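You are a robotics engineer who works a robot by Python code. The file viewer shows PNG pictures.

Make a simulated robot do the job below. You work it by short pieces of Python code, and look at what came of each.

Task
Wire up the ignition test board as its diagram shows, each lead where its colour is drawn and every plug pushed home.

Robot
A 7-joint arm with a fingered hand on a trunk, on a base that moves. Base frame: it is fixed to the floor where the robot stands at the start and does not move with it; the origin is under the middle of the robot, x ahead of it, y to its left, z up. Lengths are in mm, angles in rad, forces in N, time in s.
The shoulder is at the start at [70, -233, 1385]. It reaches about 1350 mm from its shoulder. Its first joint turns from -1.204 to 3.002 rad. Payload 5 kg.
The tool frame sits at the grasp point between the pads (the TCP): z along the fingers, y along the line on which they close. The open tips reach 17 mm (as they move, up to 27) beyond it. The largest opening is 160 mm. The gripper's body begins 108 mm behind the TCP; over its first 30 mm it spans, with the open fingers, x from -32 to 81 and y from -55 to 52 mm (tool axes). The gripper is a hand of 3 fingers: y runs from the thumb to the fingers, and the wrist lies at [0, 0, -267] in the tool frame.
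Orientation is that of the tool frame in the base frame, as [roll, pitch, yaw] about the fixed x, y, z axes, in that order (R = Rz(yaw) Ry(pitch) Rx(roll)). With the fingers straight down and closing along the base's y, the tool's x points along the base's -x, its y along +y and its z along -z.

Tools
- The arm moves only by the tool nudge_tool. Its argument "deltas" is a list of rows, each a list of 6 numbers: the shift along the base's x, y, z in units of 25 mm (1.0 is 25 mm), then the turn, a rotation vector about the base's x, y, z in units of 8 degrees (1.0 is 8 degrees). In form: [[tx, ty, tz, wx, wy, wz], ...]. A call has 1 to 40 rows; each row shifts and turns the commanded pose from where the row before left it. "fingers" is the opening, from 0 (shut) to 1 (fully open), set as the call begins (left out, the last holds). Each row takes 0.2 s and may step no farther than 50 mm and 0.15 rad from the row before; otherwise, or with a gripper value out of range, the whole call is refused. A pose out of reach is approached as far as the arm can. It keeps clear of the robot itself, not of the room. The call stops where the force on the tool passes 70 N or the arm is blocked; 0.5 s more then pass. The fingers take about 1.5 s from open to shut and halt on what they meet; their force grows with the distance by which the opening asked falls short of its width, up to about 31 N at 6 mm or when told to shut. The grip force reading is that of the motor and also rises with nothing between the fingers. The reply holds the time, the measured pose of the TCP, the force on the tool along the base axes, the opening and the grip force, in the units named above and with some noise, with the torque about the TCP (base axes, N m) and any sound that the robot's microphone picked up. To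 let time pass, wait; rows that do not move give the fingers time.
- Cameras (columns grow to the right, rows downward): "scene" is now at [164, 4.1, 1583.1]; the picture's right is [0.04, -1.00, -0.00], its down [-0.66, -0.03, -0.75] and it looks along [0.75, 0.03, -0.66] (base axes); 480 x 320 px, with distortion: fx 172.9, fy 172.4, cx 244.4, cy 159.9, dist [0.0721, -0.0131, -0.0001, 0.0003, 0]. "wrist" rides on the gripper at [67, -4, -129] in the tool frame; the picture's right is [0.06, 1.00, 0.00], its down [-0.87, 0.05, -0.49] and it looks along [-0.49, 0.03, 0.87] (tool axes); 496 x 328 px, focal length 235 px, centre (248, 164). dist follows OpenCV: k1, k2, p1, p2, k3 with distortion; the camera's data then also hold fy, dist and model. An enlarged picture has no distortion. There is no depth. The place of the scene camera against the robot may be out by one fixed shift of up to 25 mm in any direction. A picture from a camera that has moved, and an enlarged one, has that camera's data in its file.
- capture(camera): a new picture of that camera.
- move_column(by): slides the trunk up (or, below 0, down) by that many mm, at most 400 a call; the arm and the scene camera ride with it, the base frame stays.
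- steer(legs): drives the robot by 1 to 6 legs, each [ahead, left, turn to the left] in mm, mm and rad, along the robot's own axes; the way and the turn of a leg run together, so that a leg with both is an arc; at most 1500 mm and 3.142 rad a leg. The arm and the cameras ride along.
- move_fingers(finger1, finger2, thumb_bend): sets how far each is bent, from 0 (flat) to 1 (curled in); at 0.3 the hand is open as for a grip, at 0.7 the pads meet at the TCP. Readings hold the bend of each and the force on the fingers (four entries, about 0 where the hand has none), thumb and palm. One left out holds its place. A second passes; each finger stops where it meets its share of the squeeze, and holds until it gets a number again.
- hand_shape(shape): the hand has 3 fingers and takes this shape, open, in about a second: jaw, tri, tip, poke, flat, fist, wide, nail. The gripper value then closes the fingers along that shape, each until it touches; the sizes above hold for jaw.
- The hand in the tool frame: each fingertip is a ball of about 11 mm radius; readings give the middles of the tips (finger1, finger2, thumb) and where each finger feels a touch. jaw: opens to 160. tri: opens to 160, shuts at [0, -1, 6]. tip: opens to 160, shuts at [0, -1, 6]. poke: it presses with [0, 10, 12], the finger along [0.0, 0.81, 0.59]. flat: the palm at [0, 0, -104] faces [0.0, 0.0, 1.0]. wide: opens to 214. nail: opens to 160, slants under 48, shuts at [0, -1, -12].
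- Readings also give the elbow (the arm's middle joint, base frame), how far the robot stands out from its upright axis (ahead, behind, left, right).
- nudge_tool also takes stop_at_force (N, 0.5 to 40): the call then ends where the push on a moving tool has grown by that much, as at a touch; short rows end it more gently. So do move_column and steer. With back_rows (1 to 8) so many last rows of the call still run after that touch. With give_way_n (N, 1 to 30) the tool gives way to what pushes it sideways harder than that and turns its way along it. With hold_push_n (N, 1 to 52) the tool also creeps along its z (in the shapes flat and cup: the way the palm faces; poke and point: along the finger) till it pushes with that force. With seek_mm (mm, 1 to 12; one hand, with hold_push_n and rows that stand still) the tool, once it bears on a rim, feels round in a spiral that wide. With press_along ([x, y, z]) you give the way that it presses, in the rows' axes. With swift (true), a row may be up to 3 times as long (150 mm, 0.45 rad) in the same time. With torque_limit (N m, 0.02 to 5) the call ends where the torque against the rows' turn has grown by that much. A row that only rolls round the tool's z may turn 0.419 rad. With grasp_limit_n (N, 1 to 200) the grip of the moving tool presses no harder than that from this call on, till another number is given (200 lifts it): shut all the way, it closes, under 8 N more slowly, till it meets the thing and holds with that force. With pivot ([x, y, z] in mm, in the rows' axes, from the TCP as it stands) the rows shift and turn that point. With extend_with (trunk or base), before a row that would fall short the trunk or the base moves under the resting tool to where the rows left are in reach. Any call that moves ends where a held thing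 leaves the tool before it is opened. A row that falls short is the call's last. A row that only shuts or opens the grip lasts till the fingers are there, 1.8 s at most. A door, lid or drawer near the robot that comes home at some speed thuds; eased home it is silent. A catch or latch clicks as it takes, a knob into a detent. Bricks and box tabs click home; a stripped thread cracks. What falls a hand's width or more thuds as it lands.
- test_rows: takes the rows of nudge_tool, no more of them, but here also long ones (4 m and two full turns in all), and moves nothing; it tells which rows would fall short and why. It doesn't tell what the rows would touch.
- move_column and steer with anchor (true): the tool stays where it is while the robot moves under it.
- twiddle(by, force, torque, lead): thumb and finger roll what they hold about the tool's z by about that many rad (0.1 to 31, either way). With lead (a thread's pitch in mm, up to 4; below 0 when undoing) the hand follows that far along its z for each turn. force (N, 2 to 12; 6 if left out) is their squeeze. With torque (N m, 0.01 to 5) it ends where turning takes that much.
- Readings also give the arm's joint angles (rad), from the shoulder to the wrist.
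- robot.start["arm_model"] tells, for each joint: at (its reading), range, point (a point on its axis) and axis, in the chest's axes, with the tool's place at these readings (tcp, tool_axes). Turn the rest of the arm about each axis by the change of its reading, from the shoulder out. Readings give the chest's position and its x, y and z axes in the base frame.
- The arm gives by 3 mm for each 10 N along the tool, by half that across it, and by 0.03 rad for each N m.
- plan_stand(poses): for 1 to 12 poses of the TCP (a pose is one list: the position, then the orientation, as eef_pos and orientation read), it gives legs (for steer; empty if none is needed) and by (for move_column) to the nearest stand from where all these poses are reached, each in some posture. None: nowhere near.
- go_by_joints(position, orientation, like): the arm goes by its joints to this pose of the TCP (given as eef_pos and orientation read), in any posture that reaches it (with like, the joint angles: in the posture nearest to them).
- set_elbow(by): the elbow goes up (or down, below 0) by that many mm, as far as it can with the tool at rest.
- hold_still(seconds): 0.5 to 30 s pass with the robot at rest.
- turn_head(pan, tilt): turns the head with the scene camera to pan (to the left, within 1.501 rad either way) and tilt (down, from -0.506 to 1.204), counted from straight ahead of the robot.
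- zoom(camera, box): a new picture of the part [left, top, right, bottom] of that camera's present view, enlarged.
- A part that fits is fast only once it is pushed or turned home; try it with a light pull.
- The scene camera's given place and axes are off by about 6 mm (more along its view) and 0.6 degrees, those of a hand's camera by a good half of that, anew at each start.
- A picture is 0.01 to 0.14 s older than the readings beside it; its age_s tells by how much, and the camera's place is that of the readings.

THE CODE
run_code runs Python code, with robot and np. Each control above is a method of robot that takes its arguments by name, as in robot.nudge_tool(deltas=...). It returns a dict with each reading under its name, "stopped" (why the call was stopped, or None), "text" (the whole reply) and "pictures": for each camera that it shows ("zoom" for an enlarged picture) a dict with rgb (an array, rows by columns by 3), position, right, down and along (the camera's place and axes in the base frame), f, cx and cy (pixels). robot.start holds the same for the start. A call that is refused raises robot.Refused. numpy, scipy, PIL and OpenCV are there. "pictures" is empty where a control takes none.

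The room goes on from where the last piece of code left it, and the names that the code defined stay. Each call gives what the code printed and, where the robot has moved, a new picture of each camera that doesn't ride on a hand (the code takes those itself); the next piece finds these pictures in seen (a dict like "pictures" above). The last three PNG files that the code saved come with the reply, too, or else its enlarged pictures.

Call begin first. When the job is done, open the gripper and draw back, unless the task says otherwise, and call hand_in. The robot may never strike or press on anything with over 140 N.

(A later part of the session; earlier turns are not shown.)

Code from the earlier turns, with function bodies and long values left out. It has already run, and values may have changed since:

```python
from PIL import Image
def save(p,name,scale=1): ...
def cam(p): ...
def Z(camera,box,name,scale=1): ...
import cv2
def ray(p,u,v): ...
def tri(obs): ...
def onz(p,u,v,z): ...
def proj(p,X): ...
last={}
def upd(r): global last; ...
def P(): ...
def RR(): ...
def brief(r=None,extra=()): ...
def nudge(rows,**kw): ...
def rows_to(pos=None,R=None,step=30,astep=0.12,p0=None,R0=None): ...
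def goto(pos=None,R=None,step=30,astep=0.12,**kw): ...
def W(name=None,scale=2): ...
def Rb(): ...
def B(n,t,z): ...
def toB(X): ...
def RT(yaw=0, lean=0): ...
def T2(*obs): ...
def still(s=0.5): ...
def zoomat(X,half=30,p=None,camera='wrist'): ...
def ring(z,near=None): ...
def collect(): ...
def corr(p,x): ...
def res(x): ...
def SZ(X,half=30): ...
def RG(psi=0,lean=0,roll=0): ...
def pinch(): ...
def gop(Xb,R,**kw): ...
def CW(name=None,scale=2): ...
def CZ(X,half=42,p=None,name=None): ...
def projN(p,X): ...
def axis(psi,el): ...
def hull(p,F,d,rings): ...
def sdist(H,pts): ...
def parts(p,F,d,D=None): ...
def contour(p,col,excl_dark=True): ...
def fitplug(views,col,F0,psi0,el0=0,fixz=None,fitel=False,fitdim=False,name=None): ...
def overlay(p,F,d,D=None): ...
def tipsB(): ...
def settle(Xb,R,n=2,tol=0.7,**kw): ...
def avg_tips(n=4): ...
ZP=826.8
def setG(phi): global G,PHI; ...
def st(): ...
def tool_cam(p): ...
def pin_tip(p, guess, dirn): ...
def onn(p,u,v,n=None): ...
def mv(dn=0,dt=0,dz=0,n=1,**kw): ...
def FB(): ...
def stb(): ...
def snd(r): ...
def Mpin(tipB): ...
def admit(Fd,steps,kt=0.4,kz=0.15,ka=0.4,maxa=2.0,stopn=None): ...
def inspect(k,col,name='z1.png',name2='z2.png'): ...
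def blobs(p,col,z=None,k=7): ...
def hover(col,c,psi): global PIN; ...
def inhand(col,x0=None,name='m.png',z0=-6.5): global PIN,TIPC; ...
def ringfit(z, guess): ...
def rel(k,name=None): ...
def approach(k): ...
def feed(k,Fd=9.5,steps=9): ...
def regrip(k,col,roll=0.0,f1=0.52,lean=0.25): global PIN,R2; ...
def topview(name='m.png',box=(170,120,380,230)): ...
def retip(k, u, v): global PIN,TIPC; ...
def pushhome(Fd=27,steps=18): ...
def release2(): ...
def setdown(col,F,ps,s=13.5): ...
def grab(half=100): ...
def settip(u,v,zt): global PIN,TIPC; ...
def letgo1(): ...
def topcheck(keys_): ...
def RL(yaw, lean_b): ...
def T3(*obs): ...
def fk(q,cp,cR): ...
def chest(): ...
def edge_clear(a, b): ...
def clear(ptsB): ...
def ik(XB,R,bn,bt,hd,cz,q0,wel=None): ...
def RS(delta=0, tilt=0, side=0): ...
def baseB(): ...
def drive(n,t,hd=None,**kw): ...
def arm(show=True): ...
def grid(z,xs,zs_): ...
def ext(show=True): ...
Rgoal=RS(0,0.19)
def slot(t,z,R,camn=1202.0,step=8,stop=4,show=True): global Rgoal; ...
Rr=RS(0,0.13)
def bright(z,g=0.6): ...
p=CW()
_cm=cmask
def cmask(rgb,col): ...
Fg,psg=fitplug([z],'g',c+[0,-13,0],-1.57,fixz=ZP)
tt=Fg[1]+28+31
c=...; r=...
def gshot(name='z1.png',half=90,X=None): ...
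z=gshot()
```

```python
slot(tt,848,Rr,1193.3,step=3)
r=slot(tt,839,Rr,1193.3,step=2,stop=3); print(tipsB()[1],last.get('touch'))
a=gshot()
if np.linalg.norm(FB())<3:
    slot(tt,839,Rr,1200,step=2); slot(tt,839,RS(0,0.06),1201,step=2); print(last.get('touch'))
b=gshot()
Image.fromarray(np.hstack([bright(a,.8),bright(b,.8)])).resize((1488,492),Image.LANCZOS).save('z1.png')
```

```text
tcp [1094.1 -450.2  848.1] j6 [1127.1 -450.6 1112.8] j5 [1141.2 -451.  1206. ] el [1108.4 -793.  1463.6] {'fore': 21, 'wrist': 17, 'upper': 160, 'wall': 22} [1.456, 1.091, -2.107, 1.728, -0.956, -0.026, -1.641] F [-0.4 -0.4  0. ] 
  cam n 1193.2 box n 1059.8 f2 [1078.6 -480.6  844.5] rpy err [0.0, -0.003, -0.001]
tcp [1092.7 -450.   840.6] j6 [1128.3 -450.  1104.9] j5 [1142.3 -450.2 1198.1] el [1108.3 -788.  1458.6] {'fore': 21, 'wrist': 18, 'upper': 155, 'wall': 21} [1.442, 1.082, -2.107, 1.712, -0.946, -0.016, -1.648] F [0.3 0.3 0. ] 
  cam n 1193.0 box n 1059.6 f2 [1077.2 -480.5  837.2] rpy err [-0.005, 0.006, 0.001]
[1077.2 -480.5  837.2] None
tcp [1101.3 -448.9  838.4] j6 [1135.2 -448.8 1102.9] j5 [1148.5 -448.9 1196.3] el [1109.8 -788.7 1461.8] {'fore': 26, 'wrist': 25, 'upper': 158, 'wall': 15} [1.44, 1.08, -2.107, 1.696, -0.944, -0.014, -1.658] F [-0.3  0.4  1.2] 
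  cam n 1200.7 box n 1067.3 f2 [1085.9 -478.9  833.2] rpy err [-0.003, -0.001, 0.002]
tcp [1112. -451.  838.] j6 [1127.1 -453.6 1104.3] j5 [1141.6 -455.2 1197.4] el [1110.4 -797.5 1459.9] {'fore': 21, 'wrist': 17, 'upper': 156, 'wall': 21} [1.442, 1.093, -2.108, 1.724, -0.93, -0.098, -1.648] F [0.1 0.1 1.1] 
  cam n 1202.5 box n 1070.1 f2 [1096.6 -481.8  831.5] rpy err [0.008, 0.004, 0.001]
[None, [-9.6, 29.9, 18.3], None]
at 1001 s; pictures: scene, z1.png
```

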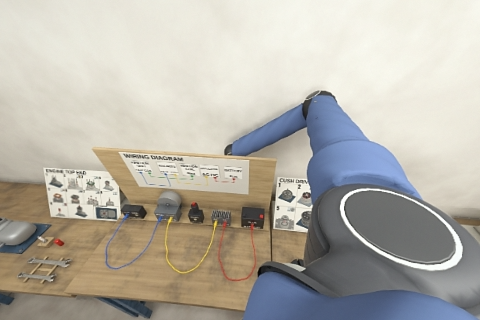

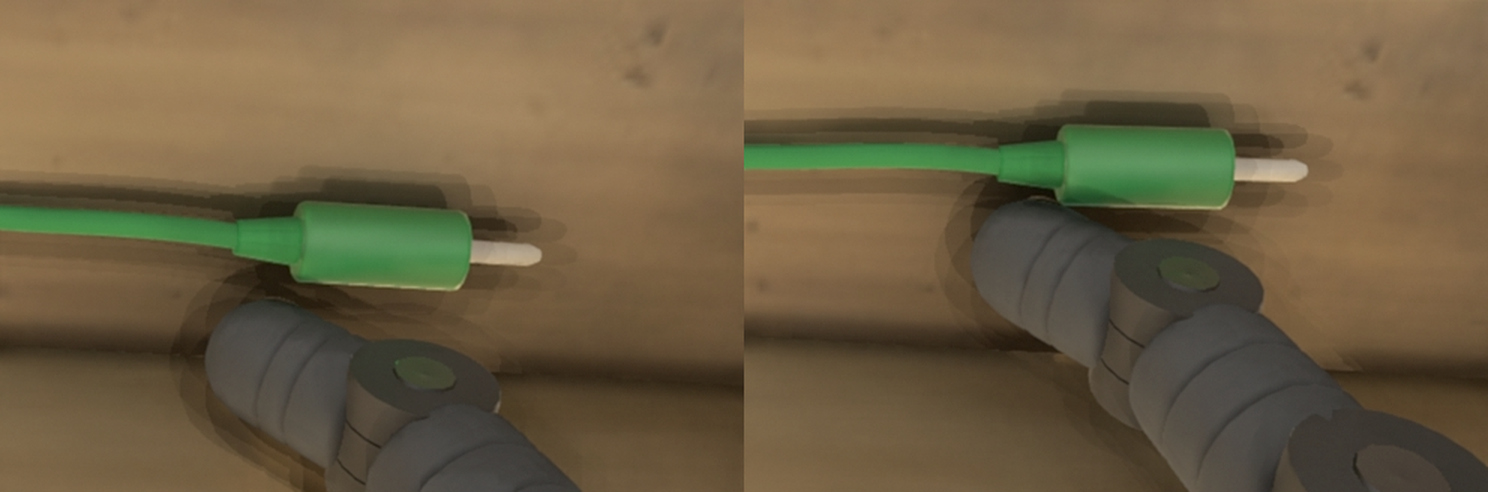

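```python
Fg,psg=fitplug([b],'g',Fg+[15,0,0],psg,fixz=ZP)
slot(tt+3,839.5,RS(0.14,0.06),1200.5,step=2); slot(tt+5,839.5,RS(0.28,0.06),1200.5,step=2); print(tipsB(),last.get('touch'))
b=gshot(half=120,X=Fg+[10,13,0])
c=blobs(b,'g',k=17)[0][0]; Fg,psg=fitplug([b],'g',c+13*toB(axis(psg,0)),psg,fixz=ZP)
```

```text
front [1110.2 -509.8  826.8] psi -87.1 el 0.0 rms 0.35 [345] 
tcp [1108.7 -444.8  840.4] j6 [1124.2 -445.4 1106.7] j5 [1138.4 -446.2 1199.8] el [1111.7 -785.3 1459.8] {'fore': 19, 'wrist': 14, 'upper': 156, 'wall': 25} [1.452, 1.077, -2.119, 1.723, -0.935, -0.094, -1.777] F [-0.3 -0.1 -0.1] 
  cam n 1198.8 box n 1065.5 f2 [1097.8 -477.4  835.2] rpy err [0.001, -0.001, 0.003]
tcp [1112.  -446.4  838.5] j6 [1126.9 -446.6 1104.8] j5 [1140.1 -447.1 1198.1] el [1110.3 -781.6 1464.4] {'fore': 20, 'wrist': 17, 'upper': 161, 'wall': 23} [1.47, 1.07, -2.15, 1.716, -0.92, -0.086, -1.906] F [-0.5  0.1  1.7] 
  cam n 1200.9 box n 1069.1 f2 [1105.3 -479.9  833.5] rpy err [-0.002, 0.0, -0.006]
[[1157.5 -549.6  841.4]
 [1105.3 -479.9  833.5]
 [1083.1 -341.1  845.1]] [None, [-9.2, 29.6, 18.6], None]
front [1121.2 -508.8  826.8] psi -84.0 el 0.0 rms 0.34 [244]
at 1005 s; pictures: scene, z1.png
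```

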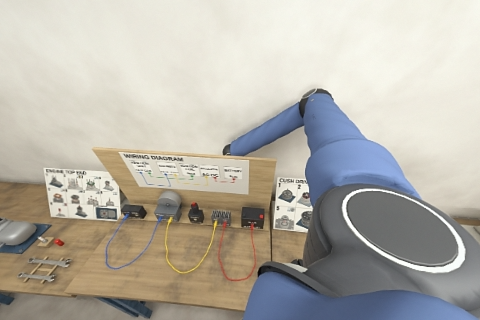

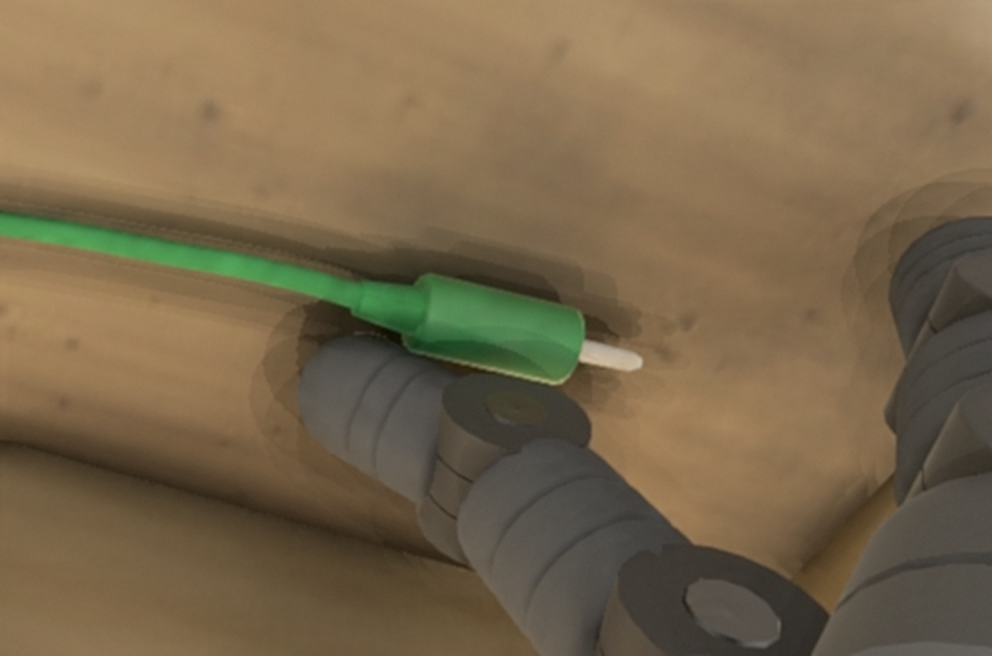

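```python
def refit(half=120,name='z1.png',k=17):
    global Fg,psg
    b=gshot(name,half=half); bl=sorted(blobs(b,'g',k=k),key=lambda x:-x[1]); c=bl[0][0]
    best=None
    m=cmask(b['rgb'],'g'); m=cv2.morphologyEx(m,cv2.MORPH_OPEN,np.ones((k,k),np.uint8)); yy,xx=np.nonzero(m)
    X=np.array([toB(onz(b,u,v,ZP))[:2] for u,v in zip(xx[::7],yy[::7])]); w,vv=np.linalg.eigh(np.cov(X.T)); d=vv[:,1]
    if d@toB(axis(psg,0))[:2]<0: d=-d
    ps=np.arctan2(d[1],d[0]); ps=psg+((ps-psg+np.pi)%(2*np.pi)-np.pi)
    Fg,psg=fitplug([b],'g',c+13*toB(axis(ps,0)),ps,fixz=ZP); return b
slot(tt+5,854,RS(0.12,0.07),1198,step=4,show=False)
slot(-412,854,RS(0.12,0.07),1198,step=6,show=False)
upd(robot.move_fingers(finger2=0.45)); still(); print(tipsB())
slot(-418,839.5,RS(0.12,0.07),1198,step=3,stop=3,show=False); print(tipsB()[1],last.get('touch'),FB())
slot(-418,839.5,RS(0.30,0.06),1201,step=2); print(tipsB(),last.get('touch'))
b=refit()
```

```text
[[1136.3 -523.3  855.2]
 [1098.8 -476.7  846.4]
 [1094.5 -305.9  857.5]]
[1095.7 -477.7  837.4] None [-0.1  0.1 -0.5]
STOPPED stopped in row 5: the force on the tool changed by as much as was asked; the commanded pose now lies on the row's line, as far along as the tool got
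tcp [1111.6 -416.7  838.6] j6 [1125.7 -418.1 1104.9] j5 [1137.8 -418.8 1198.4] el [1114.2 -754.9 1464. ] {'fore': 19, 'wrist': 16, 'upper': 160, 'wall': 23} [1.471, 1.025, -2.142, 1.693, -0.923, -0.077, -1.89] F [ 0.2 -0.4  2. ] 
  cam n 1199.6 box n 1068.1 f2 [1113.8 -478.1  832.5] rpy err [0.0, -0.005, -0.014]
[[1158.3 -519.4  841.5]
 [1113.8 -478.1  832.5]
 [1081.4 -311.8  845.3]] [None, [-9.5, 63.6, 18.4], None]
front [1130.6 -509.2  826.8] psi -80.0 el 0.0 rms 0.29 [249]
at 1015 s; pictures: scene, z1.png
```

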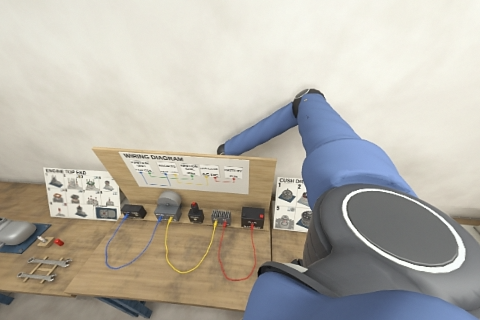

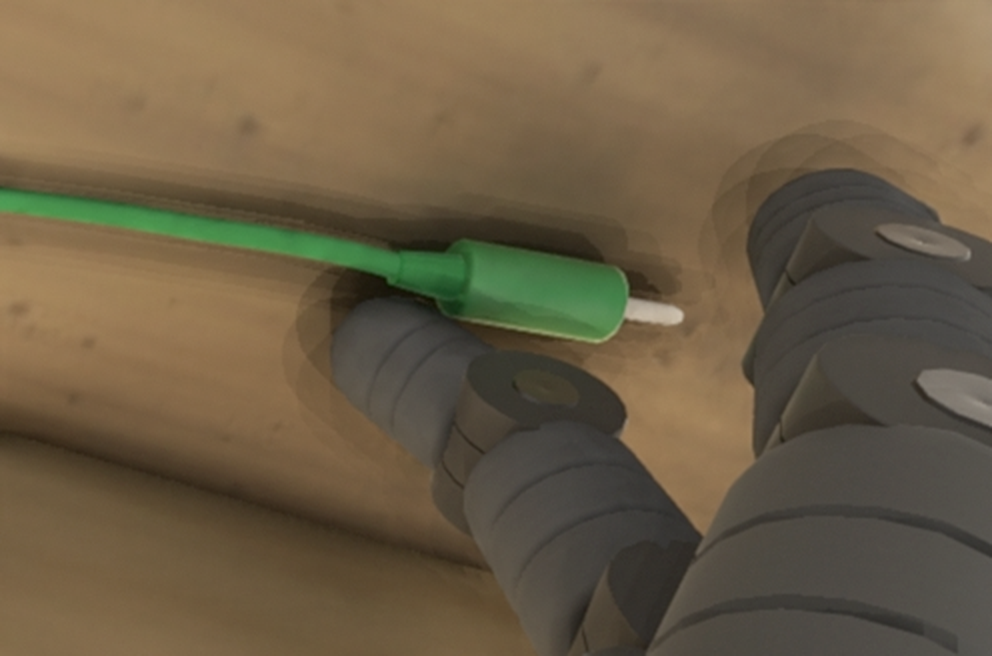

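```python
slot(-420,858,RS(0.28,0.06),1199.5,step=4,show=False)
upd(robot.move_fingers(finger2=0.12)); upd(robot.move_fingers(finger1=0.33)); still(); print(tipsB())
dt_=-510-tipsB()[0][1]; t0=toB(P())[1]+dt_
slot(t0,858,RS(0.29,0.06),1200.5,step=4,show=False); print(tipsB())
r=slot(t0,839.5,RS(0.29,0.06),1200.5,step=3,stop=3,show=False); print(tipsB()[0],last.get('touch'),FB())
a=gshot(half=120)
for dl,tl,cn in ((0.15,0.06,1200),(0.03,0.08,1198),(0.0,0.13,1195)):
    R=RS(dl,tl); off=toB(R.apply(last['fingertips'][0]))
    slot(-510-off[1],833.5-off[2],R,cn,step=3,show=False); print(tipsB()[0],last.get('touch'),FB(),arm(False)[1])
b=refit()
Image.fromarray(np.hstack([bright(a,.8),bright(b,.8)])).resize((1488,492),Image.LANCZOS).save('z1.png')
```

```text
[[1149.3 -498.5  848.2]
 [1128.7 -533.4  862.1]
 [1083.3 -315.   864.8]]
[[1149.8 -509.5  848.4]
 [1130.1 -544.8  862.5]
 [1080.4 -327.4  865.5]]
[1149.8 -507.9  830.3] None [0.1 0.3 0.1]
[1137.2 -513.2  833.5] None [-0.2 -0.3  0.5] {'fore': np.float64(17.836499383547533), 'wrist': np.float64(13.324945688412981), 'upper': np.float64(156.52058846279346), 'wall': np.float64(25.52063529913221)}
[1122.6 -507.7  833.3] None [ 0.1 -0.1  0.1] {'fore': np.float64(20.716531808668577), 'wrist': np.float64(17.400985811451164), 'upper': np.float64(154.4815908481193), 'wall': np.float64(22.516866939577085)}
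[1108.2 -507.9  835.1] None [ 0.4 -0.2  0.1] {'fore': np.float64(21.793504391577073), 'wrist': np.float64(19.345357140406122), 'upper': np.float64(154.33157292104755), 'wall': np.float64(20.529696738956545)}
front [1094.2 -510.   826.8] psi -98.1 el 0.0 rms 0.26 [191]
at 1029 s; pictures: scene, z1.png
```

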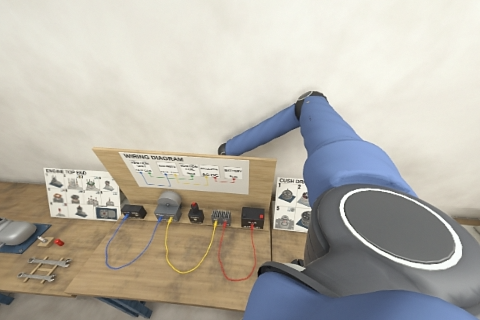

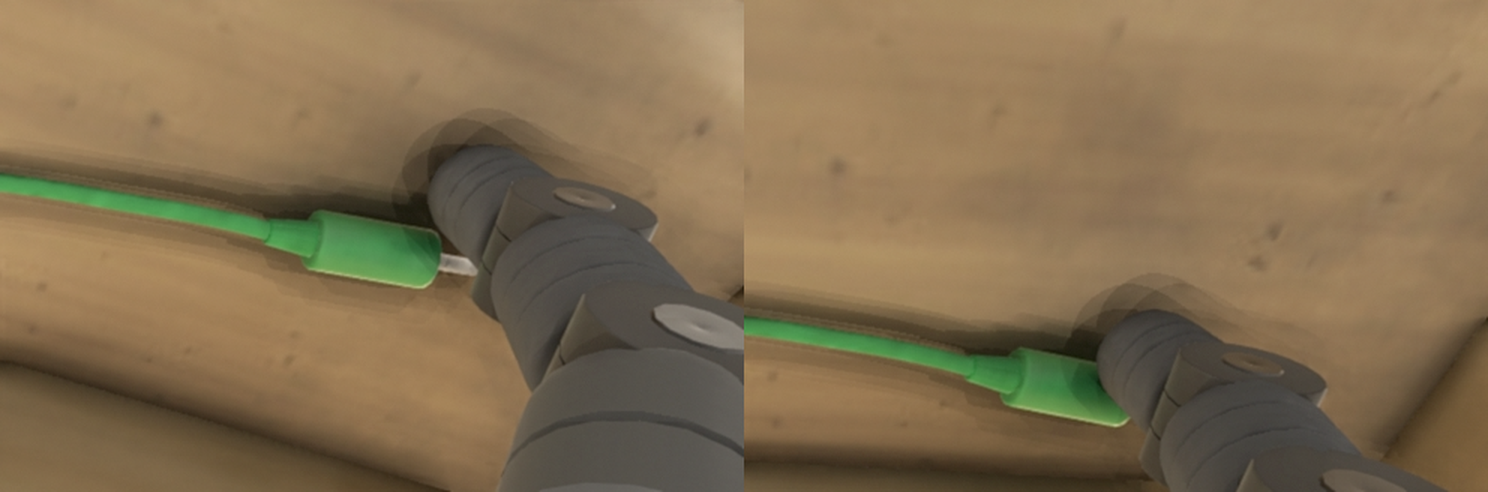

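```python
slot(-400,875,RS(0.0,0.10),1197,step=5,show=False)
upd(robot.move_fingers(finger1=0.12,finger2=0.45)); still()
def cordmap(name='m.png',p=None):
    p=p or CW(); k=3.0; ns=np.arange(1215,1055,-1/k); ts=np.arange(-190,-600,-1/k)
    T,N=np.meshgrid(ts,ns); X=Rb().apply(np.c_[N.ravel(),T.ravel(),np.full(N.size,823.)])
    uv=(projN(p,X)-0.5).reshape(*N.shape,2).astype(np.float32); out=cv2.remap(bright(p,0.7),uv[...,0],uv[...,1],cv2.INTER_LINEAR)
    for n in range(1075,1201,25):
        y=int((1215-n)*k); cv2.putText(out,str(n),(2,y+4),0,0.45,(255,255,255),1)
        for t in range(-200,-601,-50): cv2.drawMarker(out,(int((-190-t)*k),y),(255,255,255),cv2.MARKER_CROSS,6,1)
    for t in range(-250,-601,-50): cv2.putText(out,str(t),(int((-190-t)*k)-16,out.shape[0]-6),0,0.45,(255,255,255),1)
    Image.fromarray(out).save(name)
cordmap()
upd(robot.move_fingers(thumb_bend=0.9)); still(1.5); print(last['fingertips'],last['bend'],FB())
Image.fromarray(bright(CW(),0.7)).resize((992,656),Image.LANCZOS).save('w1.png')
```

```text
[[14.9, 113.0, -5.5], [-15.2, 61.2, 7.2], [-0.3, 23.4, -24.4]] [0.12, 0.45, 0.89] [ 0.  -0.  -0.2]
at 1036 s; pictures: scene, m.png, w1.png
```

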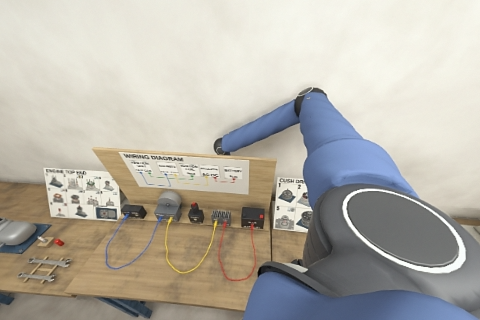

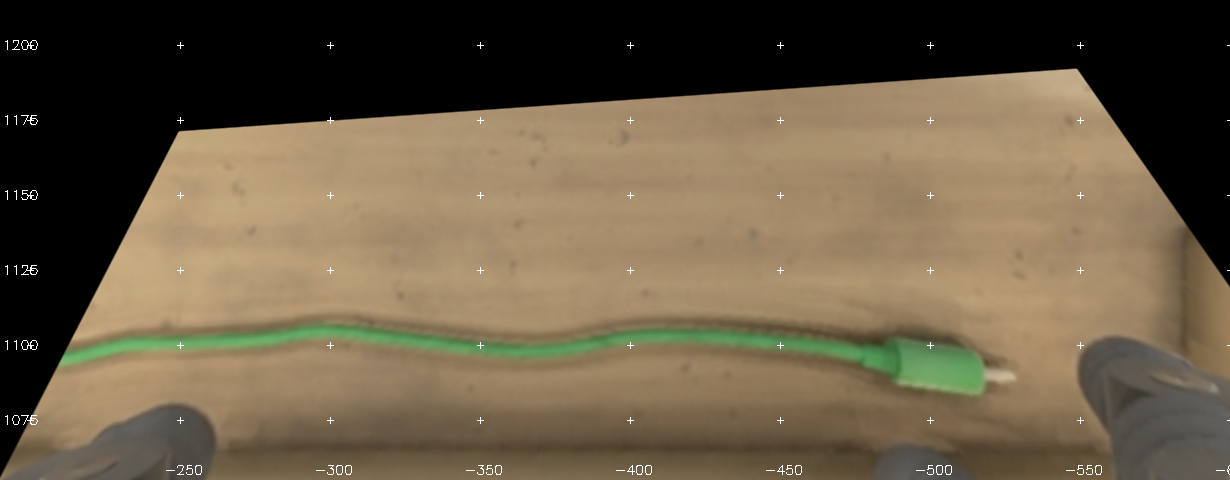

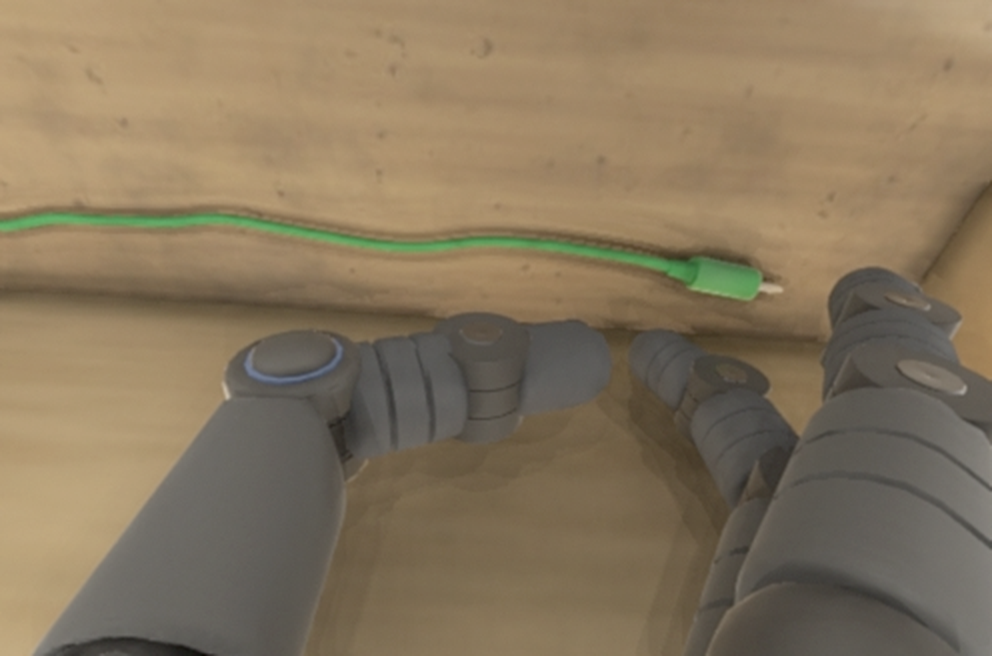

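```python
def fpose(i,t,zc,dl,tl,cn,step=3,stop=6):
    R=RS(dl,tl); off=toB(R.apply(last['fingertips'][i]))
    r=slot(t-off[1],zc-off[2],R,cn,step=step,stop=stop,show=False); pb,c=arm(False)
    print('tip',tipsB()[i],'touch',last.get('touch'),'F',FB(),{k_:round(v) for k_,v in c.items()},'cam',round(ext(False)[0],1)); return r
fpose(1,-425,850,0,0.11,1196,step=6)
fpose(1,-425,833,0,0.11,1196)
for dl,tl,cn in ((0.1,0.07,1200),(0.25,0.06,1200),(0.4,0.06,1198),(0.55,0.06,1195)):
    r=fpose(1,-425,833,dl,tl,cn)
    if r['stopped']: break
print(tipsB())
cordmap(); Image.fromarray(bright(CW(),0.7)).resize((992,656),Image.LANCZOS).save('w1.png')
```

```text
tip [1084.2 -424.8  849.4] touch None F [ 0.6 -0.   0.1] {'fore': 22, 'wrist': 20, 'upper': 154, 'wall': 22} cam 1197.6
tip [1082.9 -424.   835.1] touch None F [0.3 0.  0.3] {'fore': 18, 'wrist': 16, 'upper': 148, 'wall': 23} cam 1194.9
tip [1098.6 -426.   832.1] touch None F [ 0.2 -0.2  0.3] {'fore': 18, 'wrist': 16, 'upper': 150, 'wall': 22} cam 1199.8
tip [1109.  -426.2  833.9] touch None F [0.  0.  0.1] {'fore': 17, 'wrist': 15, 'upper': 155, 'wall': 23} cam 1198.8
tip [1121.4 -422.   833.7] touch None F [-0.6 -0.4  1.1] {'fore': 18, 'wrist': 18, 'upper': 153, 'wall': 23} cam 1198.6
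tip [1130.9 -426.2  830.9] touch [None, [-8.4, 63.5, 18.1], None] F [-0.4  0.5  1.8] {'fore': 19, 'wrist': 19, 'upper': 165, 'wall': 22} cam 1195.3
[[1185.4 -456.2  839.6]
 [1130.9 -426.2  830.9]
 [1127.  -387.8  862.7]]
at 1048 s; pictures: scene, m.png, w1.png
```

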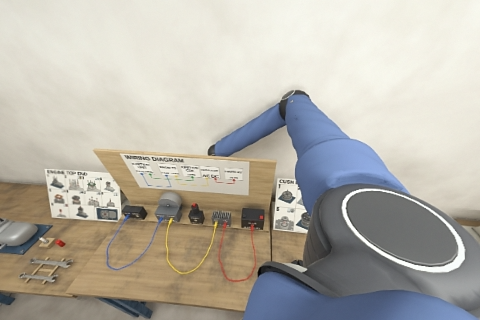

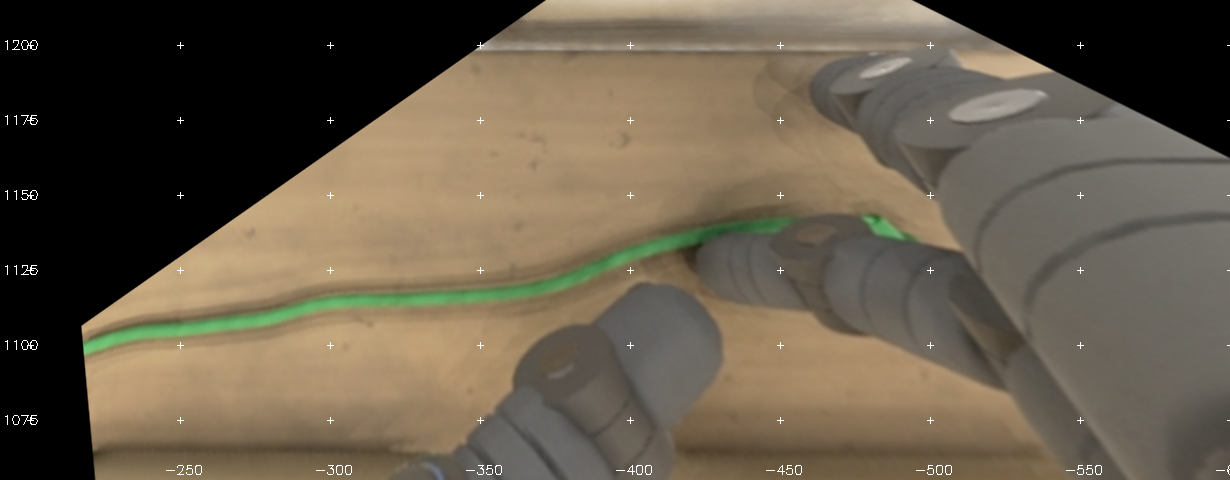

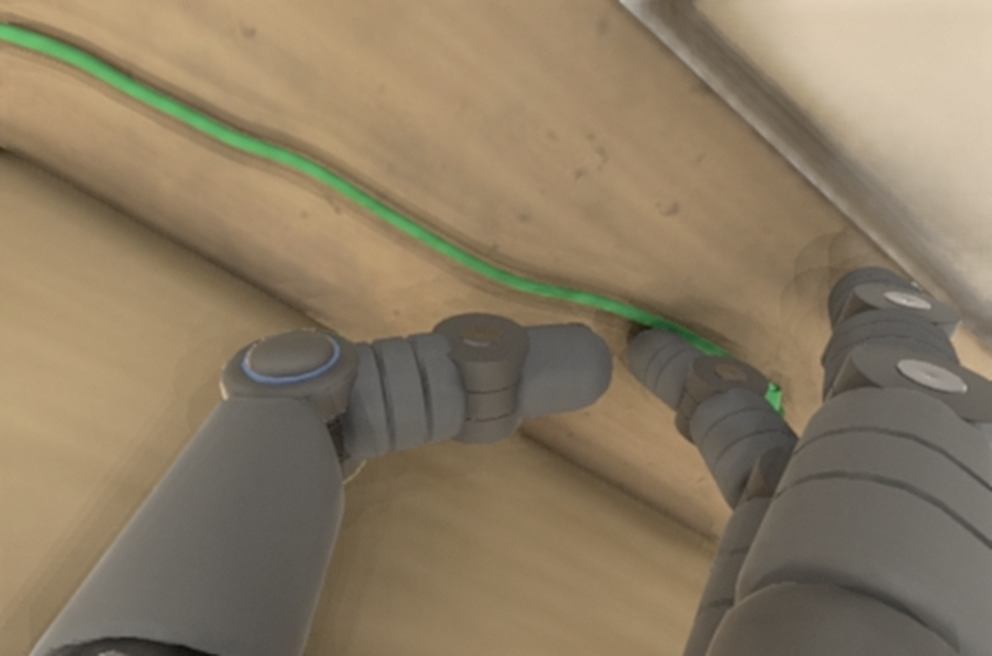

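```python
fpose(1,-425,860,0.55,0.06,1194,step=5)
slot(-390,872,RS(0.05,0.07),1198,step=6,show=False)
upd(robot.move_fingers(finger2=0.12)); upd(robot.move_fingers(finger1=0.45)); still(); print(tipsB())
cordmap()
```

```text
tip [1133.  -426.5  860.4] touch None F [ 0.3  0.3 -0.2] {'fore': 21, 'wrist': 18, 'upper': 175, 'wall': 22} cam 1194.3
[[1123.5 -456.3  863.4]
 [1097.  -502.   878.1]
 [1107.9 -411.4  894.9]]
at 1057 s; pictures: scene, m.png
```

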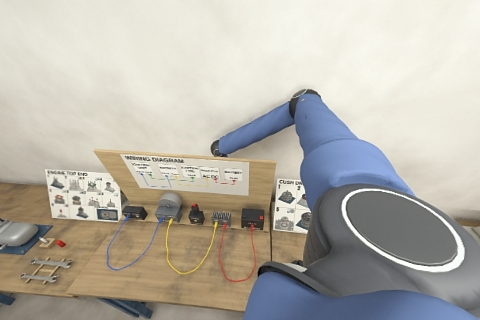

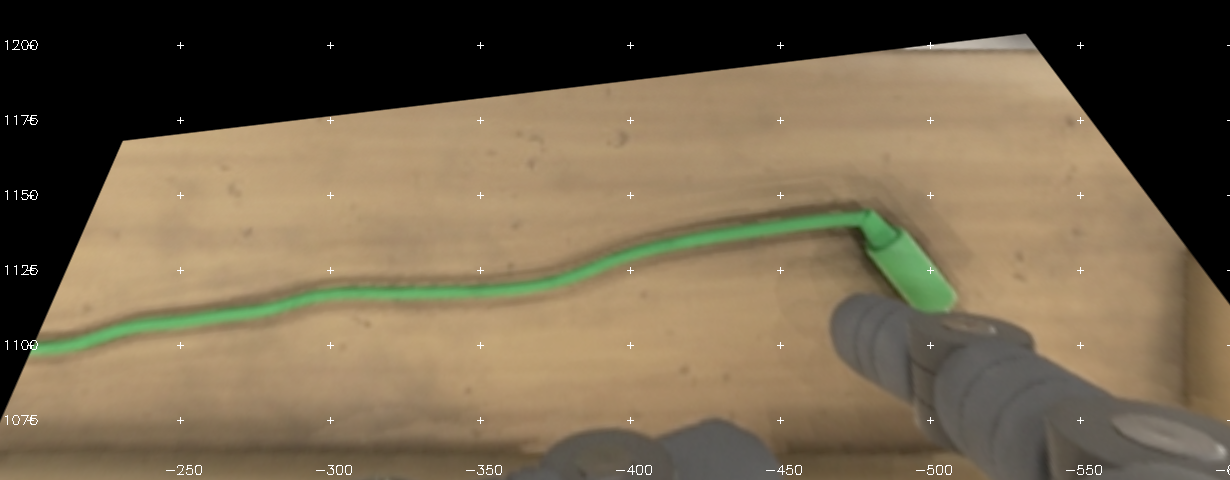

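```python
slot(-410,890,RS(0.05,0.07),1197,step=6,show=False)
upd(robot.hand_shape(shape='nail')); print(FB(),last['stopped']); nudge([[0]*6]*3,fingers=28/160,grasp_limit_n=6); print(last['fingertips'])
slot(-470,870,RS(0.35,0.04),1197,step=6)
Fg=np.array([1113,-502,ZP]); psg=np.radians(-140)
b=refit(half=90)
```

```text
[ 0.4  0.  -0.7] None
[[15.1, 25.2, -10.7], [-14.9, 24.9, -10.7], [0.2, -26.8, -13.0]]
tcp [1112.9 -468.   869.7] j6 [1122.4 -468.1 1136.2] j5 [1137.6 -468.9 1229.3] el [1107.6 -812.9 1482.5] {'fore': 22, 'wrist': 12, 'upper': 178, 'wall': 25} [1.477, 1.129, -2.117, 1.773, -0.962, -0.127, -1.984] F [-0.2  0.1  0.1] 
  cam n 1197.5 box n 1067.8 f2 [1107.7 -496.4  880.7] rpy err [-0.003, -0.003, -0.008]
front [1125.3 -494.7  826.8] psi -131.7 el 0.0 rms 0.56 [174]
at 1066 s; pictures: scene, z1.png
```

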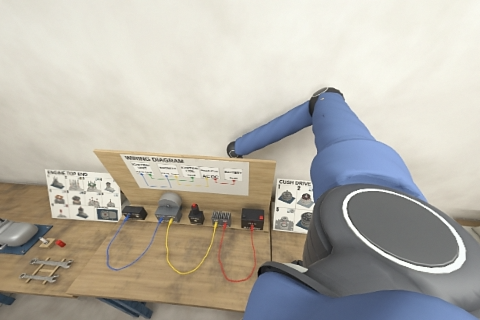

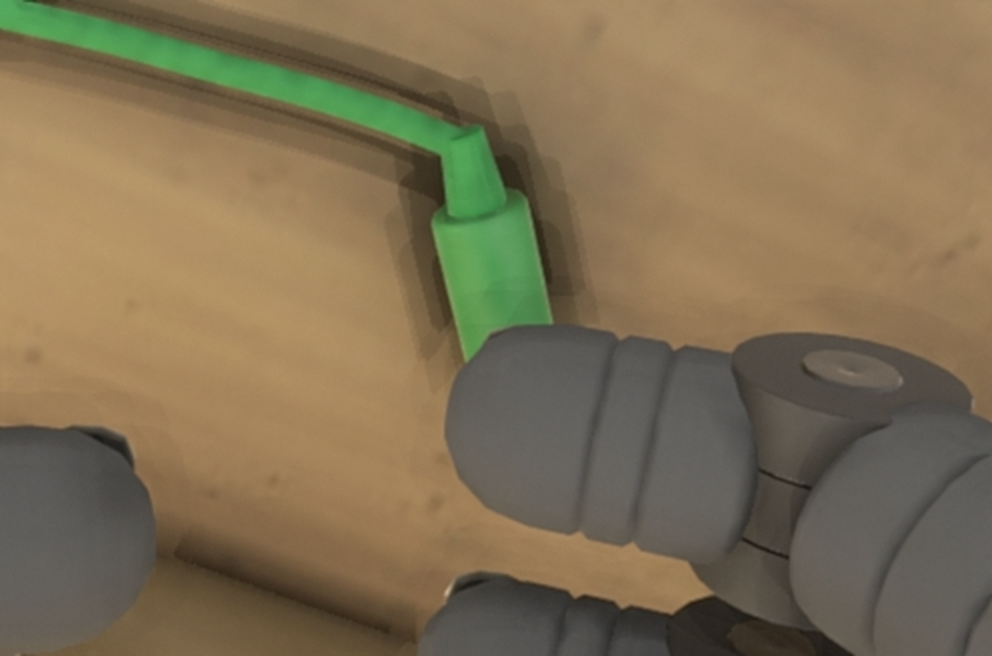

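```python
slot(-487,862,RS(0.55,0.02),1199,step=5); print(tipsB())
Fg=np.array([1113,-502,ZP]); psg=np.radians(-140)
b=gshot(half=80)
Fg,psg=fitplug([b],'g',Fg,psg,fixz=ZP); Fg,psg=fitplug([b],'g',Fg,psg,fixz=ZP,name='z2.png')
```

```text
tcp [1123.4 -486.8  861.4] j6 [1127.8 -488.9 1128.1] j5 [1143.  -491.1 1221.1] el [1102.2 -834.5 1473.5] {'fore': 25, 'wrist': 18, 'upper': 169, 'wall': 20} [1.484, 1.168, -2.128, 1.784, -0.948, -0.147, -2.224] F [-0.1  0.5  0.1] 
  cam n 1199.2 box n 1078.8 f2 [1124.  -515.9  872. ] rpy err [0.004, 0.001, 0.002]
[[1149.7 -500.4  871.5]
 [1124.  -515.9  872. ]
 [1110.4 -464.9  875.5]]
front [1116.5 -498.   826.8] psi -141.0 el 0.0 rms 0.18 [338] 
front [1116.5 -498.   826.8] psi -141.0 el 0.0 rms 0.18 [338]
at 1069 s; pictures: scene, z1.png, z2.png
```

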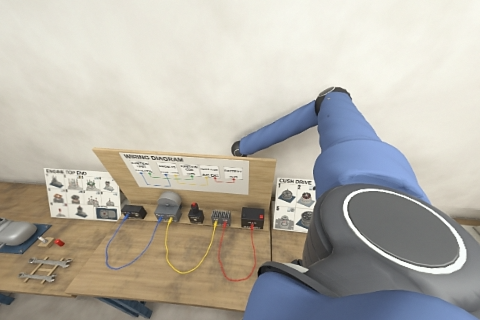

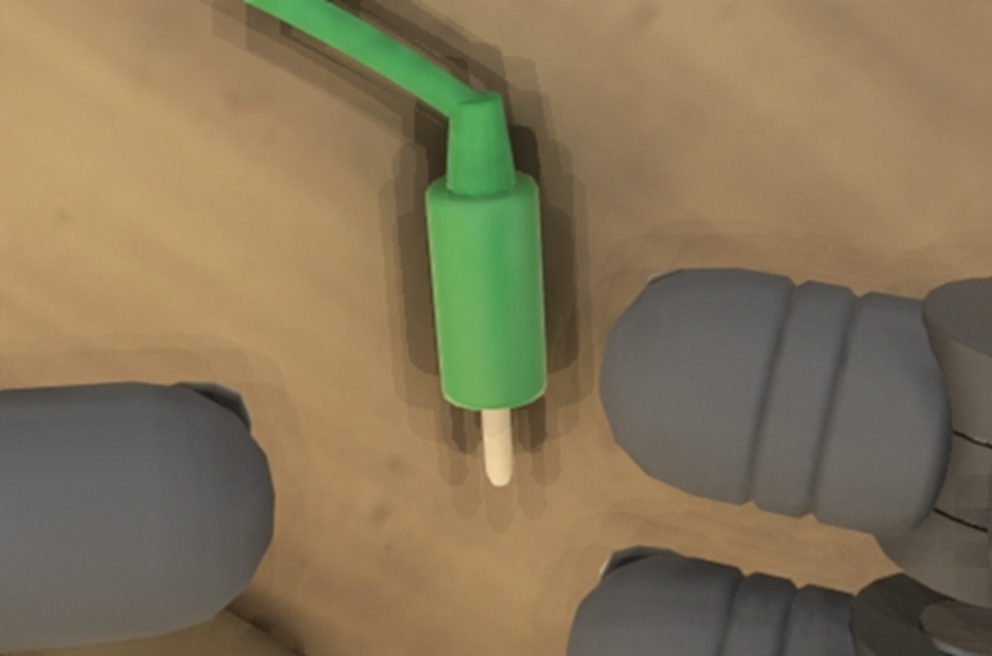

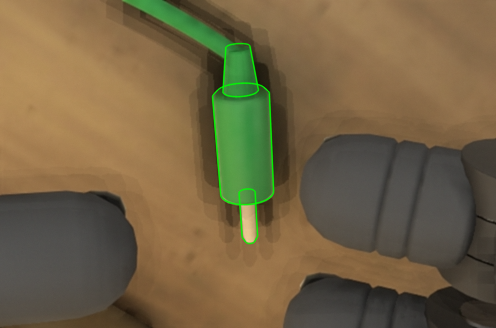

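```python
import inspect as _insp
still(); arm(); ext(); print(tipsB())
v=CW('w.png',2)
v2=CZ(B(1127,-490,ZP),70,name='z1.png')
```

```text
tcp [1123.5 -486.8  861.4] j6 [1127.8 -488.9 1128.1] j5 [1143.  -491.  1221.1] el [1102.2 -834.5 1473.5] {'fore': 25, 'wrist': 18, 'upper': 169, 'wall': 20} [1.484, 1.168, -2.128, 1.784, -0.948, -0.147, -2.224] F [0.3 0.  0.4] 
  cam n 1199.3 box n 1078.9 f2 [1124.1 -515.9  872. ] rpy err [0.004, 0.001, 0.002]
[[1149.8 -500.4  871.5]
 [1124.1 -515.9  872. ]
 [1110.5 -464.9  875.5]]
at 1069 s; pictures: scene, w.png, z1.png
```

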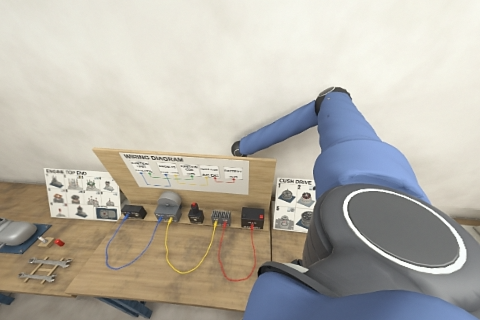

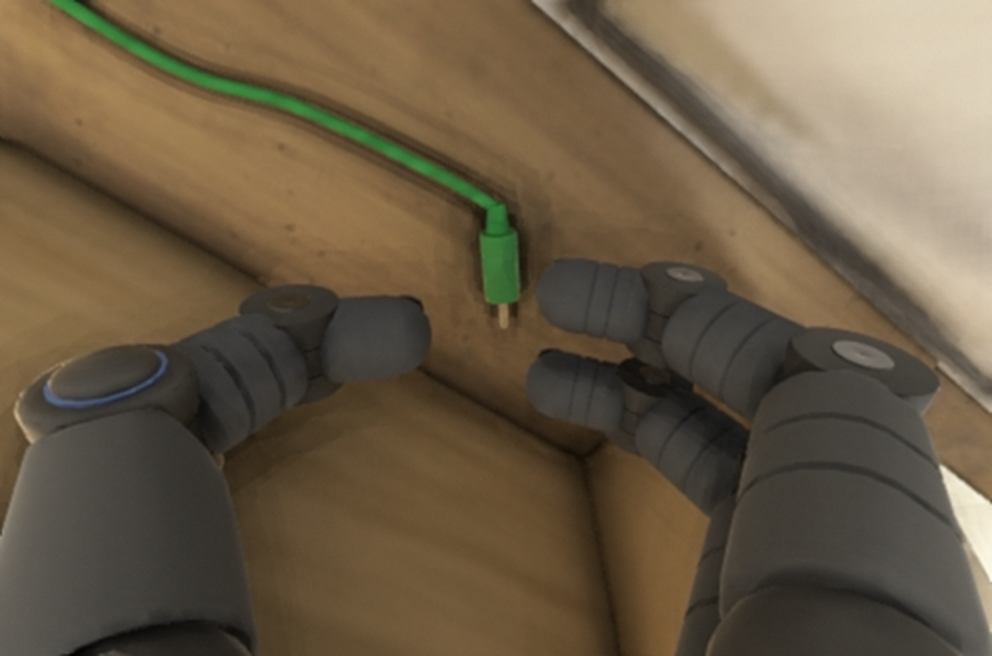

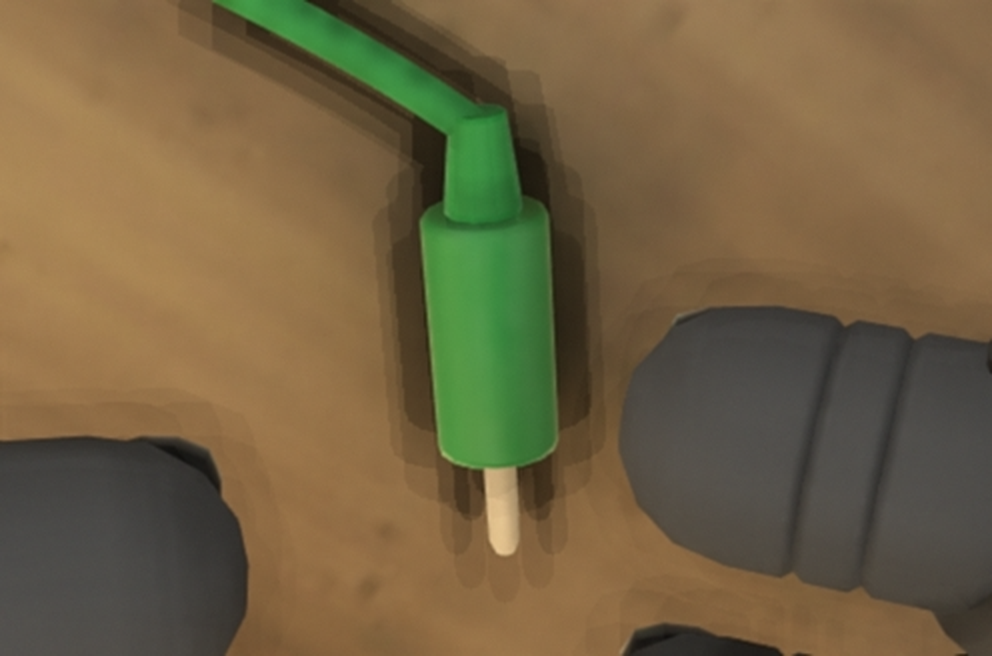

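```python
Fg,psg=fitplug([v2],'g',np.array([1116.5,-498,826.8]),np.radians(-141),fixz=ZP,name='z1.png')
PIN=np.array([-7.5,-0.5,-7.0])
Rgoal=RS(0.70,0.01)
tg=Fg-13*toB(axis(psg,0)); print(tg)
tcp=B(tg[0],tg[1],ZP+28)-Rgoal.apply(PIN)
print('cam would be',max(toB(tcp+Rgoal.apply(p))[0] for p in [[82,-14,-140],[82,6,-140]]))
r=gop([tg[0],tg[1],ZP+35],Rgoal,step=4,astep=0.03,stop_at_force=4); still(); arm(); ext(); stb(); print(tipsB())
v2=CZ(B(*tg),70,name='z2.png')
Fg,psg=fitplug([v2],'g',Fg,psg,fixz=ZP,name='z1.png')
W('w.png')
```

```text
front [1116.5 -497.9  826.8] psi -141.1 el 0.0 rms 0.17 [385] 
[1126.6 -489.7  826.8]
cam would be 1200.5368110882735
tcp [1131.4 -486.5  855.1] j6 [1134.  -488.9 1121.8] j5 [1148.3 -491.3 1214.9] el [1103.9 -827.6 1477.1] {'fore': 29, 'wrist': 24, 'upper': 172, 'wall': 15} [1.482, 1.157, -2.138, 1.761, -0.932, -0.143, -2.379] F [-0.3 -0.3 -0.1] 
  cam n 1199.5 box n 1088.7 f2 [1136.1 -515.2  865.6] rpy err [0.005, 0.002, -0.001]
pin [1125.4 -491.   862.1] F [-0.3 -0.3 -0.1] ff [0.0, 0.1, 0.1, 0.0, 0.1, 0.0] w 27.9 None []
[[1159.3 -496.1  865.4]
 [1136.1 -515.2  865.6]
 [1115.1 -466.8  869.1]]
front [1116.9 -498.5  826.8] psi -140.9 el 0.0 rms 0.17 [382]
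at 1071 s; pictures: scene, z2.png, z1.png, w.png
```

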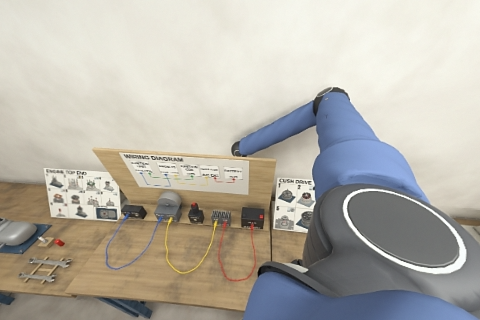

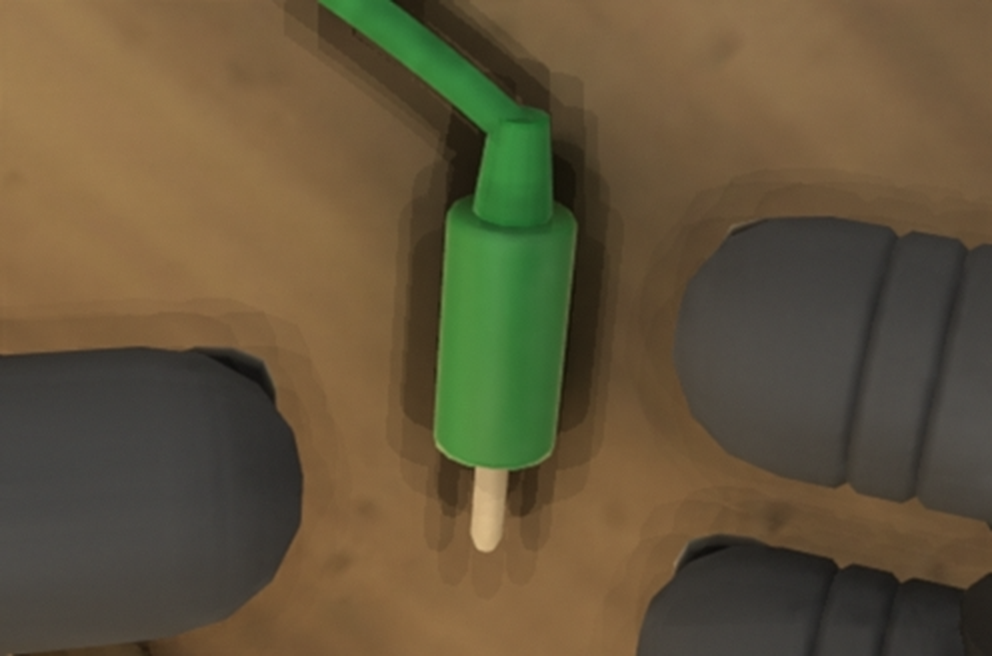

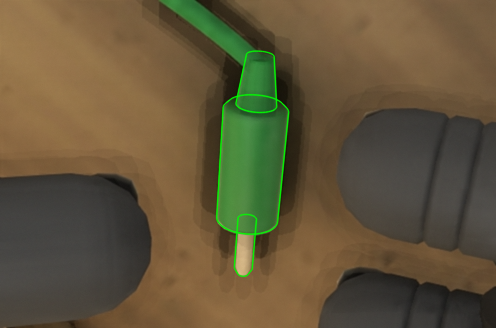

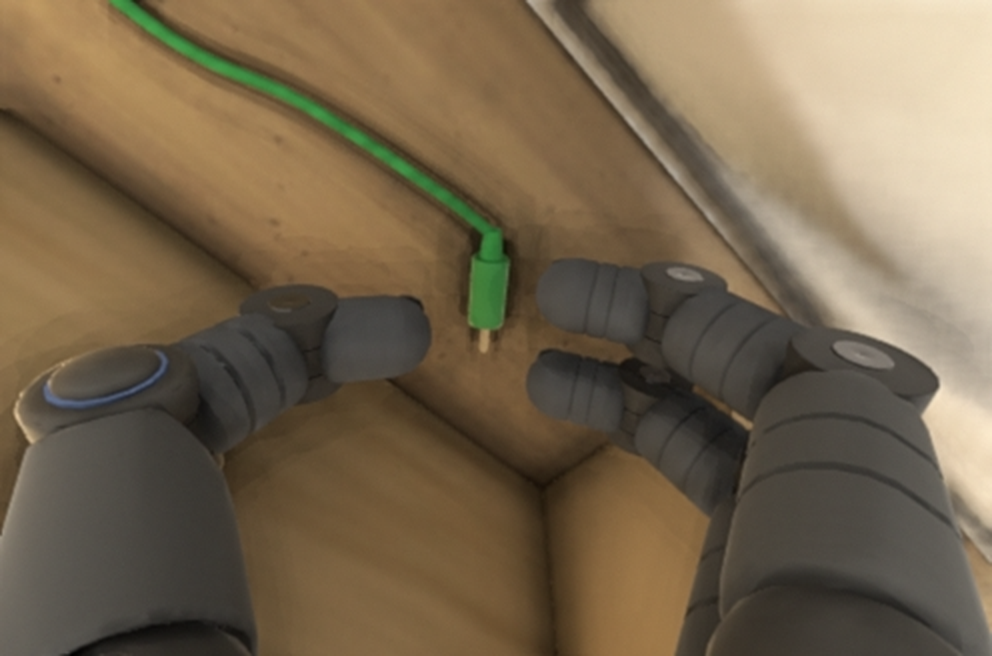

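```python
Rgoal=RS(0.78,0.005)
tg=Fg-13*toB(axis(psg,0)); print(tg)
r=gop([tg[0],tg[1],ZP+18],Rgoal,step=4,astep=0.03,stop_at_force=4); still(); arm(); ext(); stb()
pb,c=arm(False)
if min(c.values())>10 and not r['stopped']:
    v2=CZ(B(*tg),70)
    Fg,psg=fitplug([v2],'g',Fg,psg,fixz=ZP,name='z1.png')
    tg=Fg-13*toB(axis(psg,0)); print(tg)
    settle(np.r_[tg[:2],ZP+5],Rgoal,n=2,step=4,stop_at_force=4); arm(); ext(); stb()
    CZ(B(*tg),70,name='z2.png')
W('w.png')
```

```text
[1127.  -490.3  826.8]
tcp [1132.9 -484.6  836.4] j6 [1134.1 -484.1 1103.1] j5 [1148.5 -485.4 1196.2] el [1104.1 -811.9 1467.8] {'fore': 25, 'wrist': 24, 'upper': 163, 'wall': 15} [1.461, 1.133, -2.15, 1.737, -0.911, -0.15, -2.461] F [0.1 0.1 0.1] 
  cam n 1196.5 box n 1091.9 f2 [1139.8 -512.8  847.2] rpy err [-0.005, 0.002, -0.001]
pin [1127.2 -489.5  843.5] F [0.1 0.1 0.1] ff [0.1, 0.0, 0.0, 0.0, 0.1, 0.0] w 27.9 None []
front [1115.7 -499.5  826.8] psi -141.0 el 0.0 rms 0.17 [402] 
[1125.8 -491.3  826.8]
tcp [1131.6 -486.   825.1] j6 [1131.1 -488.  1091.8] j5 [1145.9 -490.5 1184.9] el [1106.5 -812.4 1464.7] {'fore': 22, 'wrist': 21, 'upper': 160, 'wall': 17} [1.438, 1.129, -2.15, 1.726, -0.88, -0.161, -2.47] F [-0.1 -0.4  0.3] 
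  cam n 1194.4 box n 1090.1 f2 [1138.6 -514.2  835.6] rpy err [0.005, -0.001, 0.002]
pin [1125.9 -491.   832.1] F [-0.1 -0.4  0.3] ff [0.0, 0.0, 0.0, 0.1, 0.0, 0.1] w 27.9 None []
at 1076 s; pictures: scene, z1.png, z2.png, w.png
```

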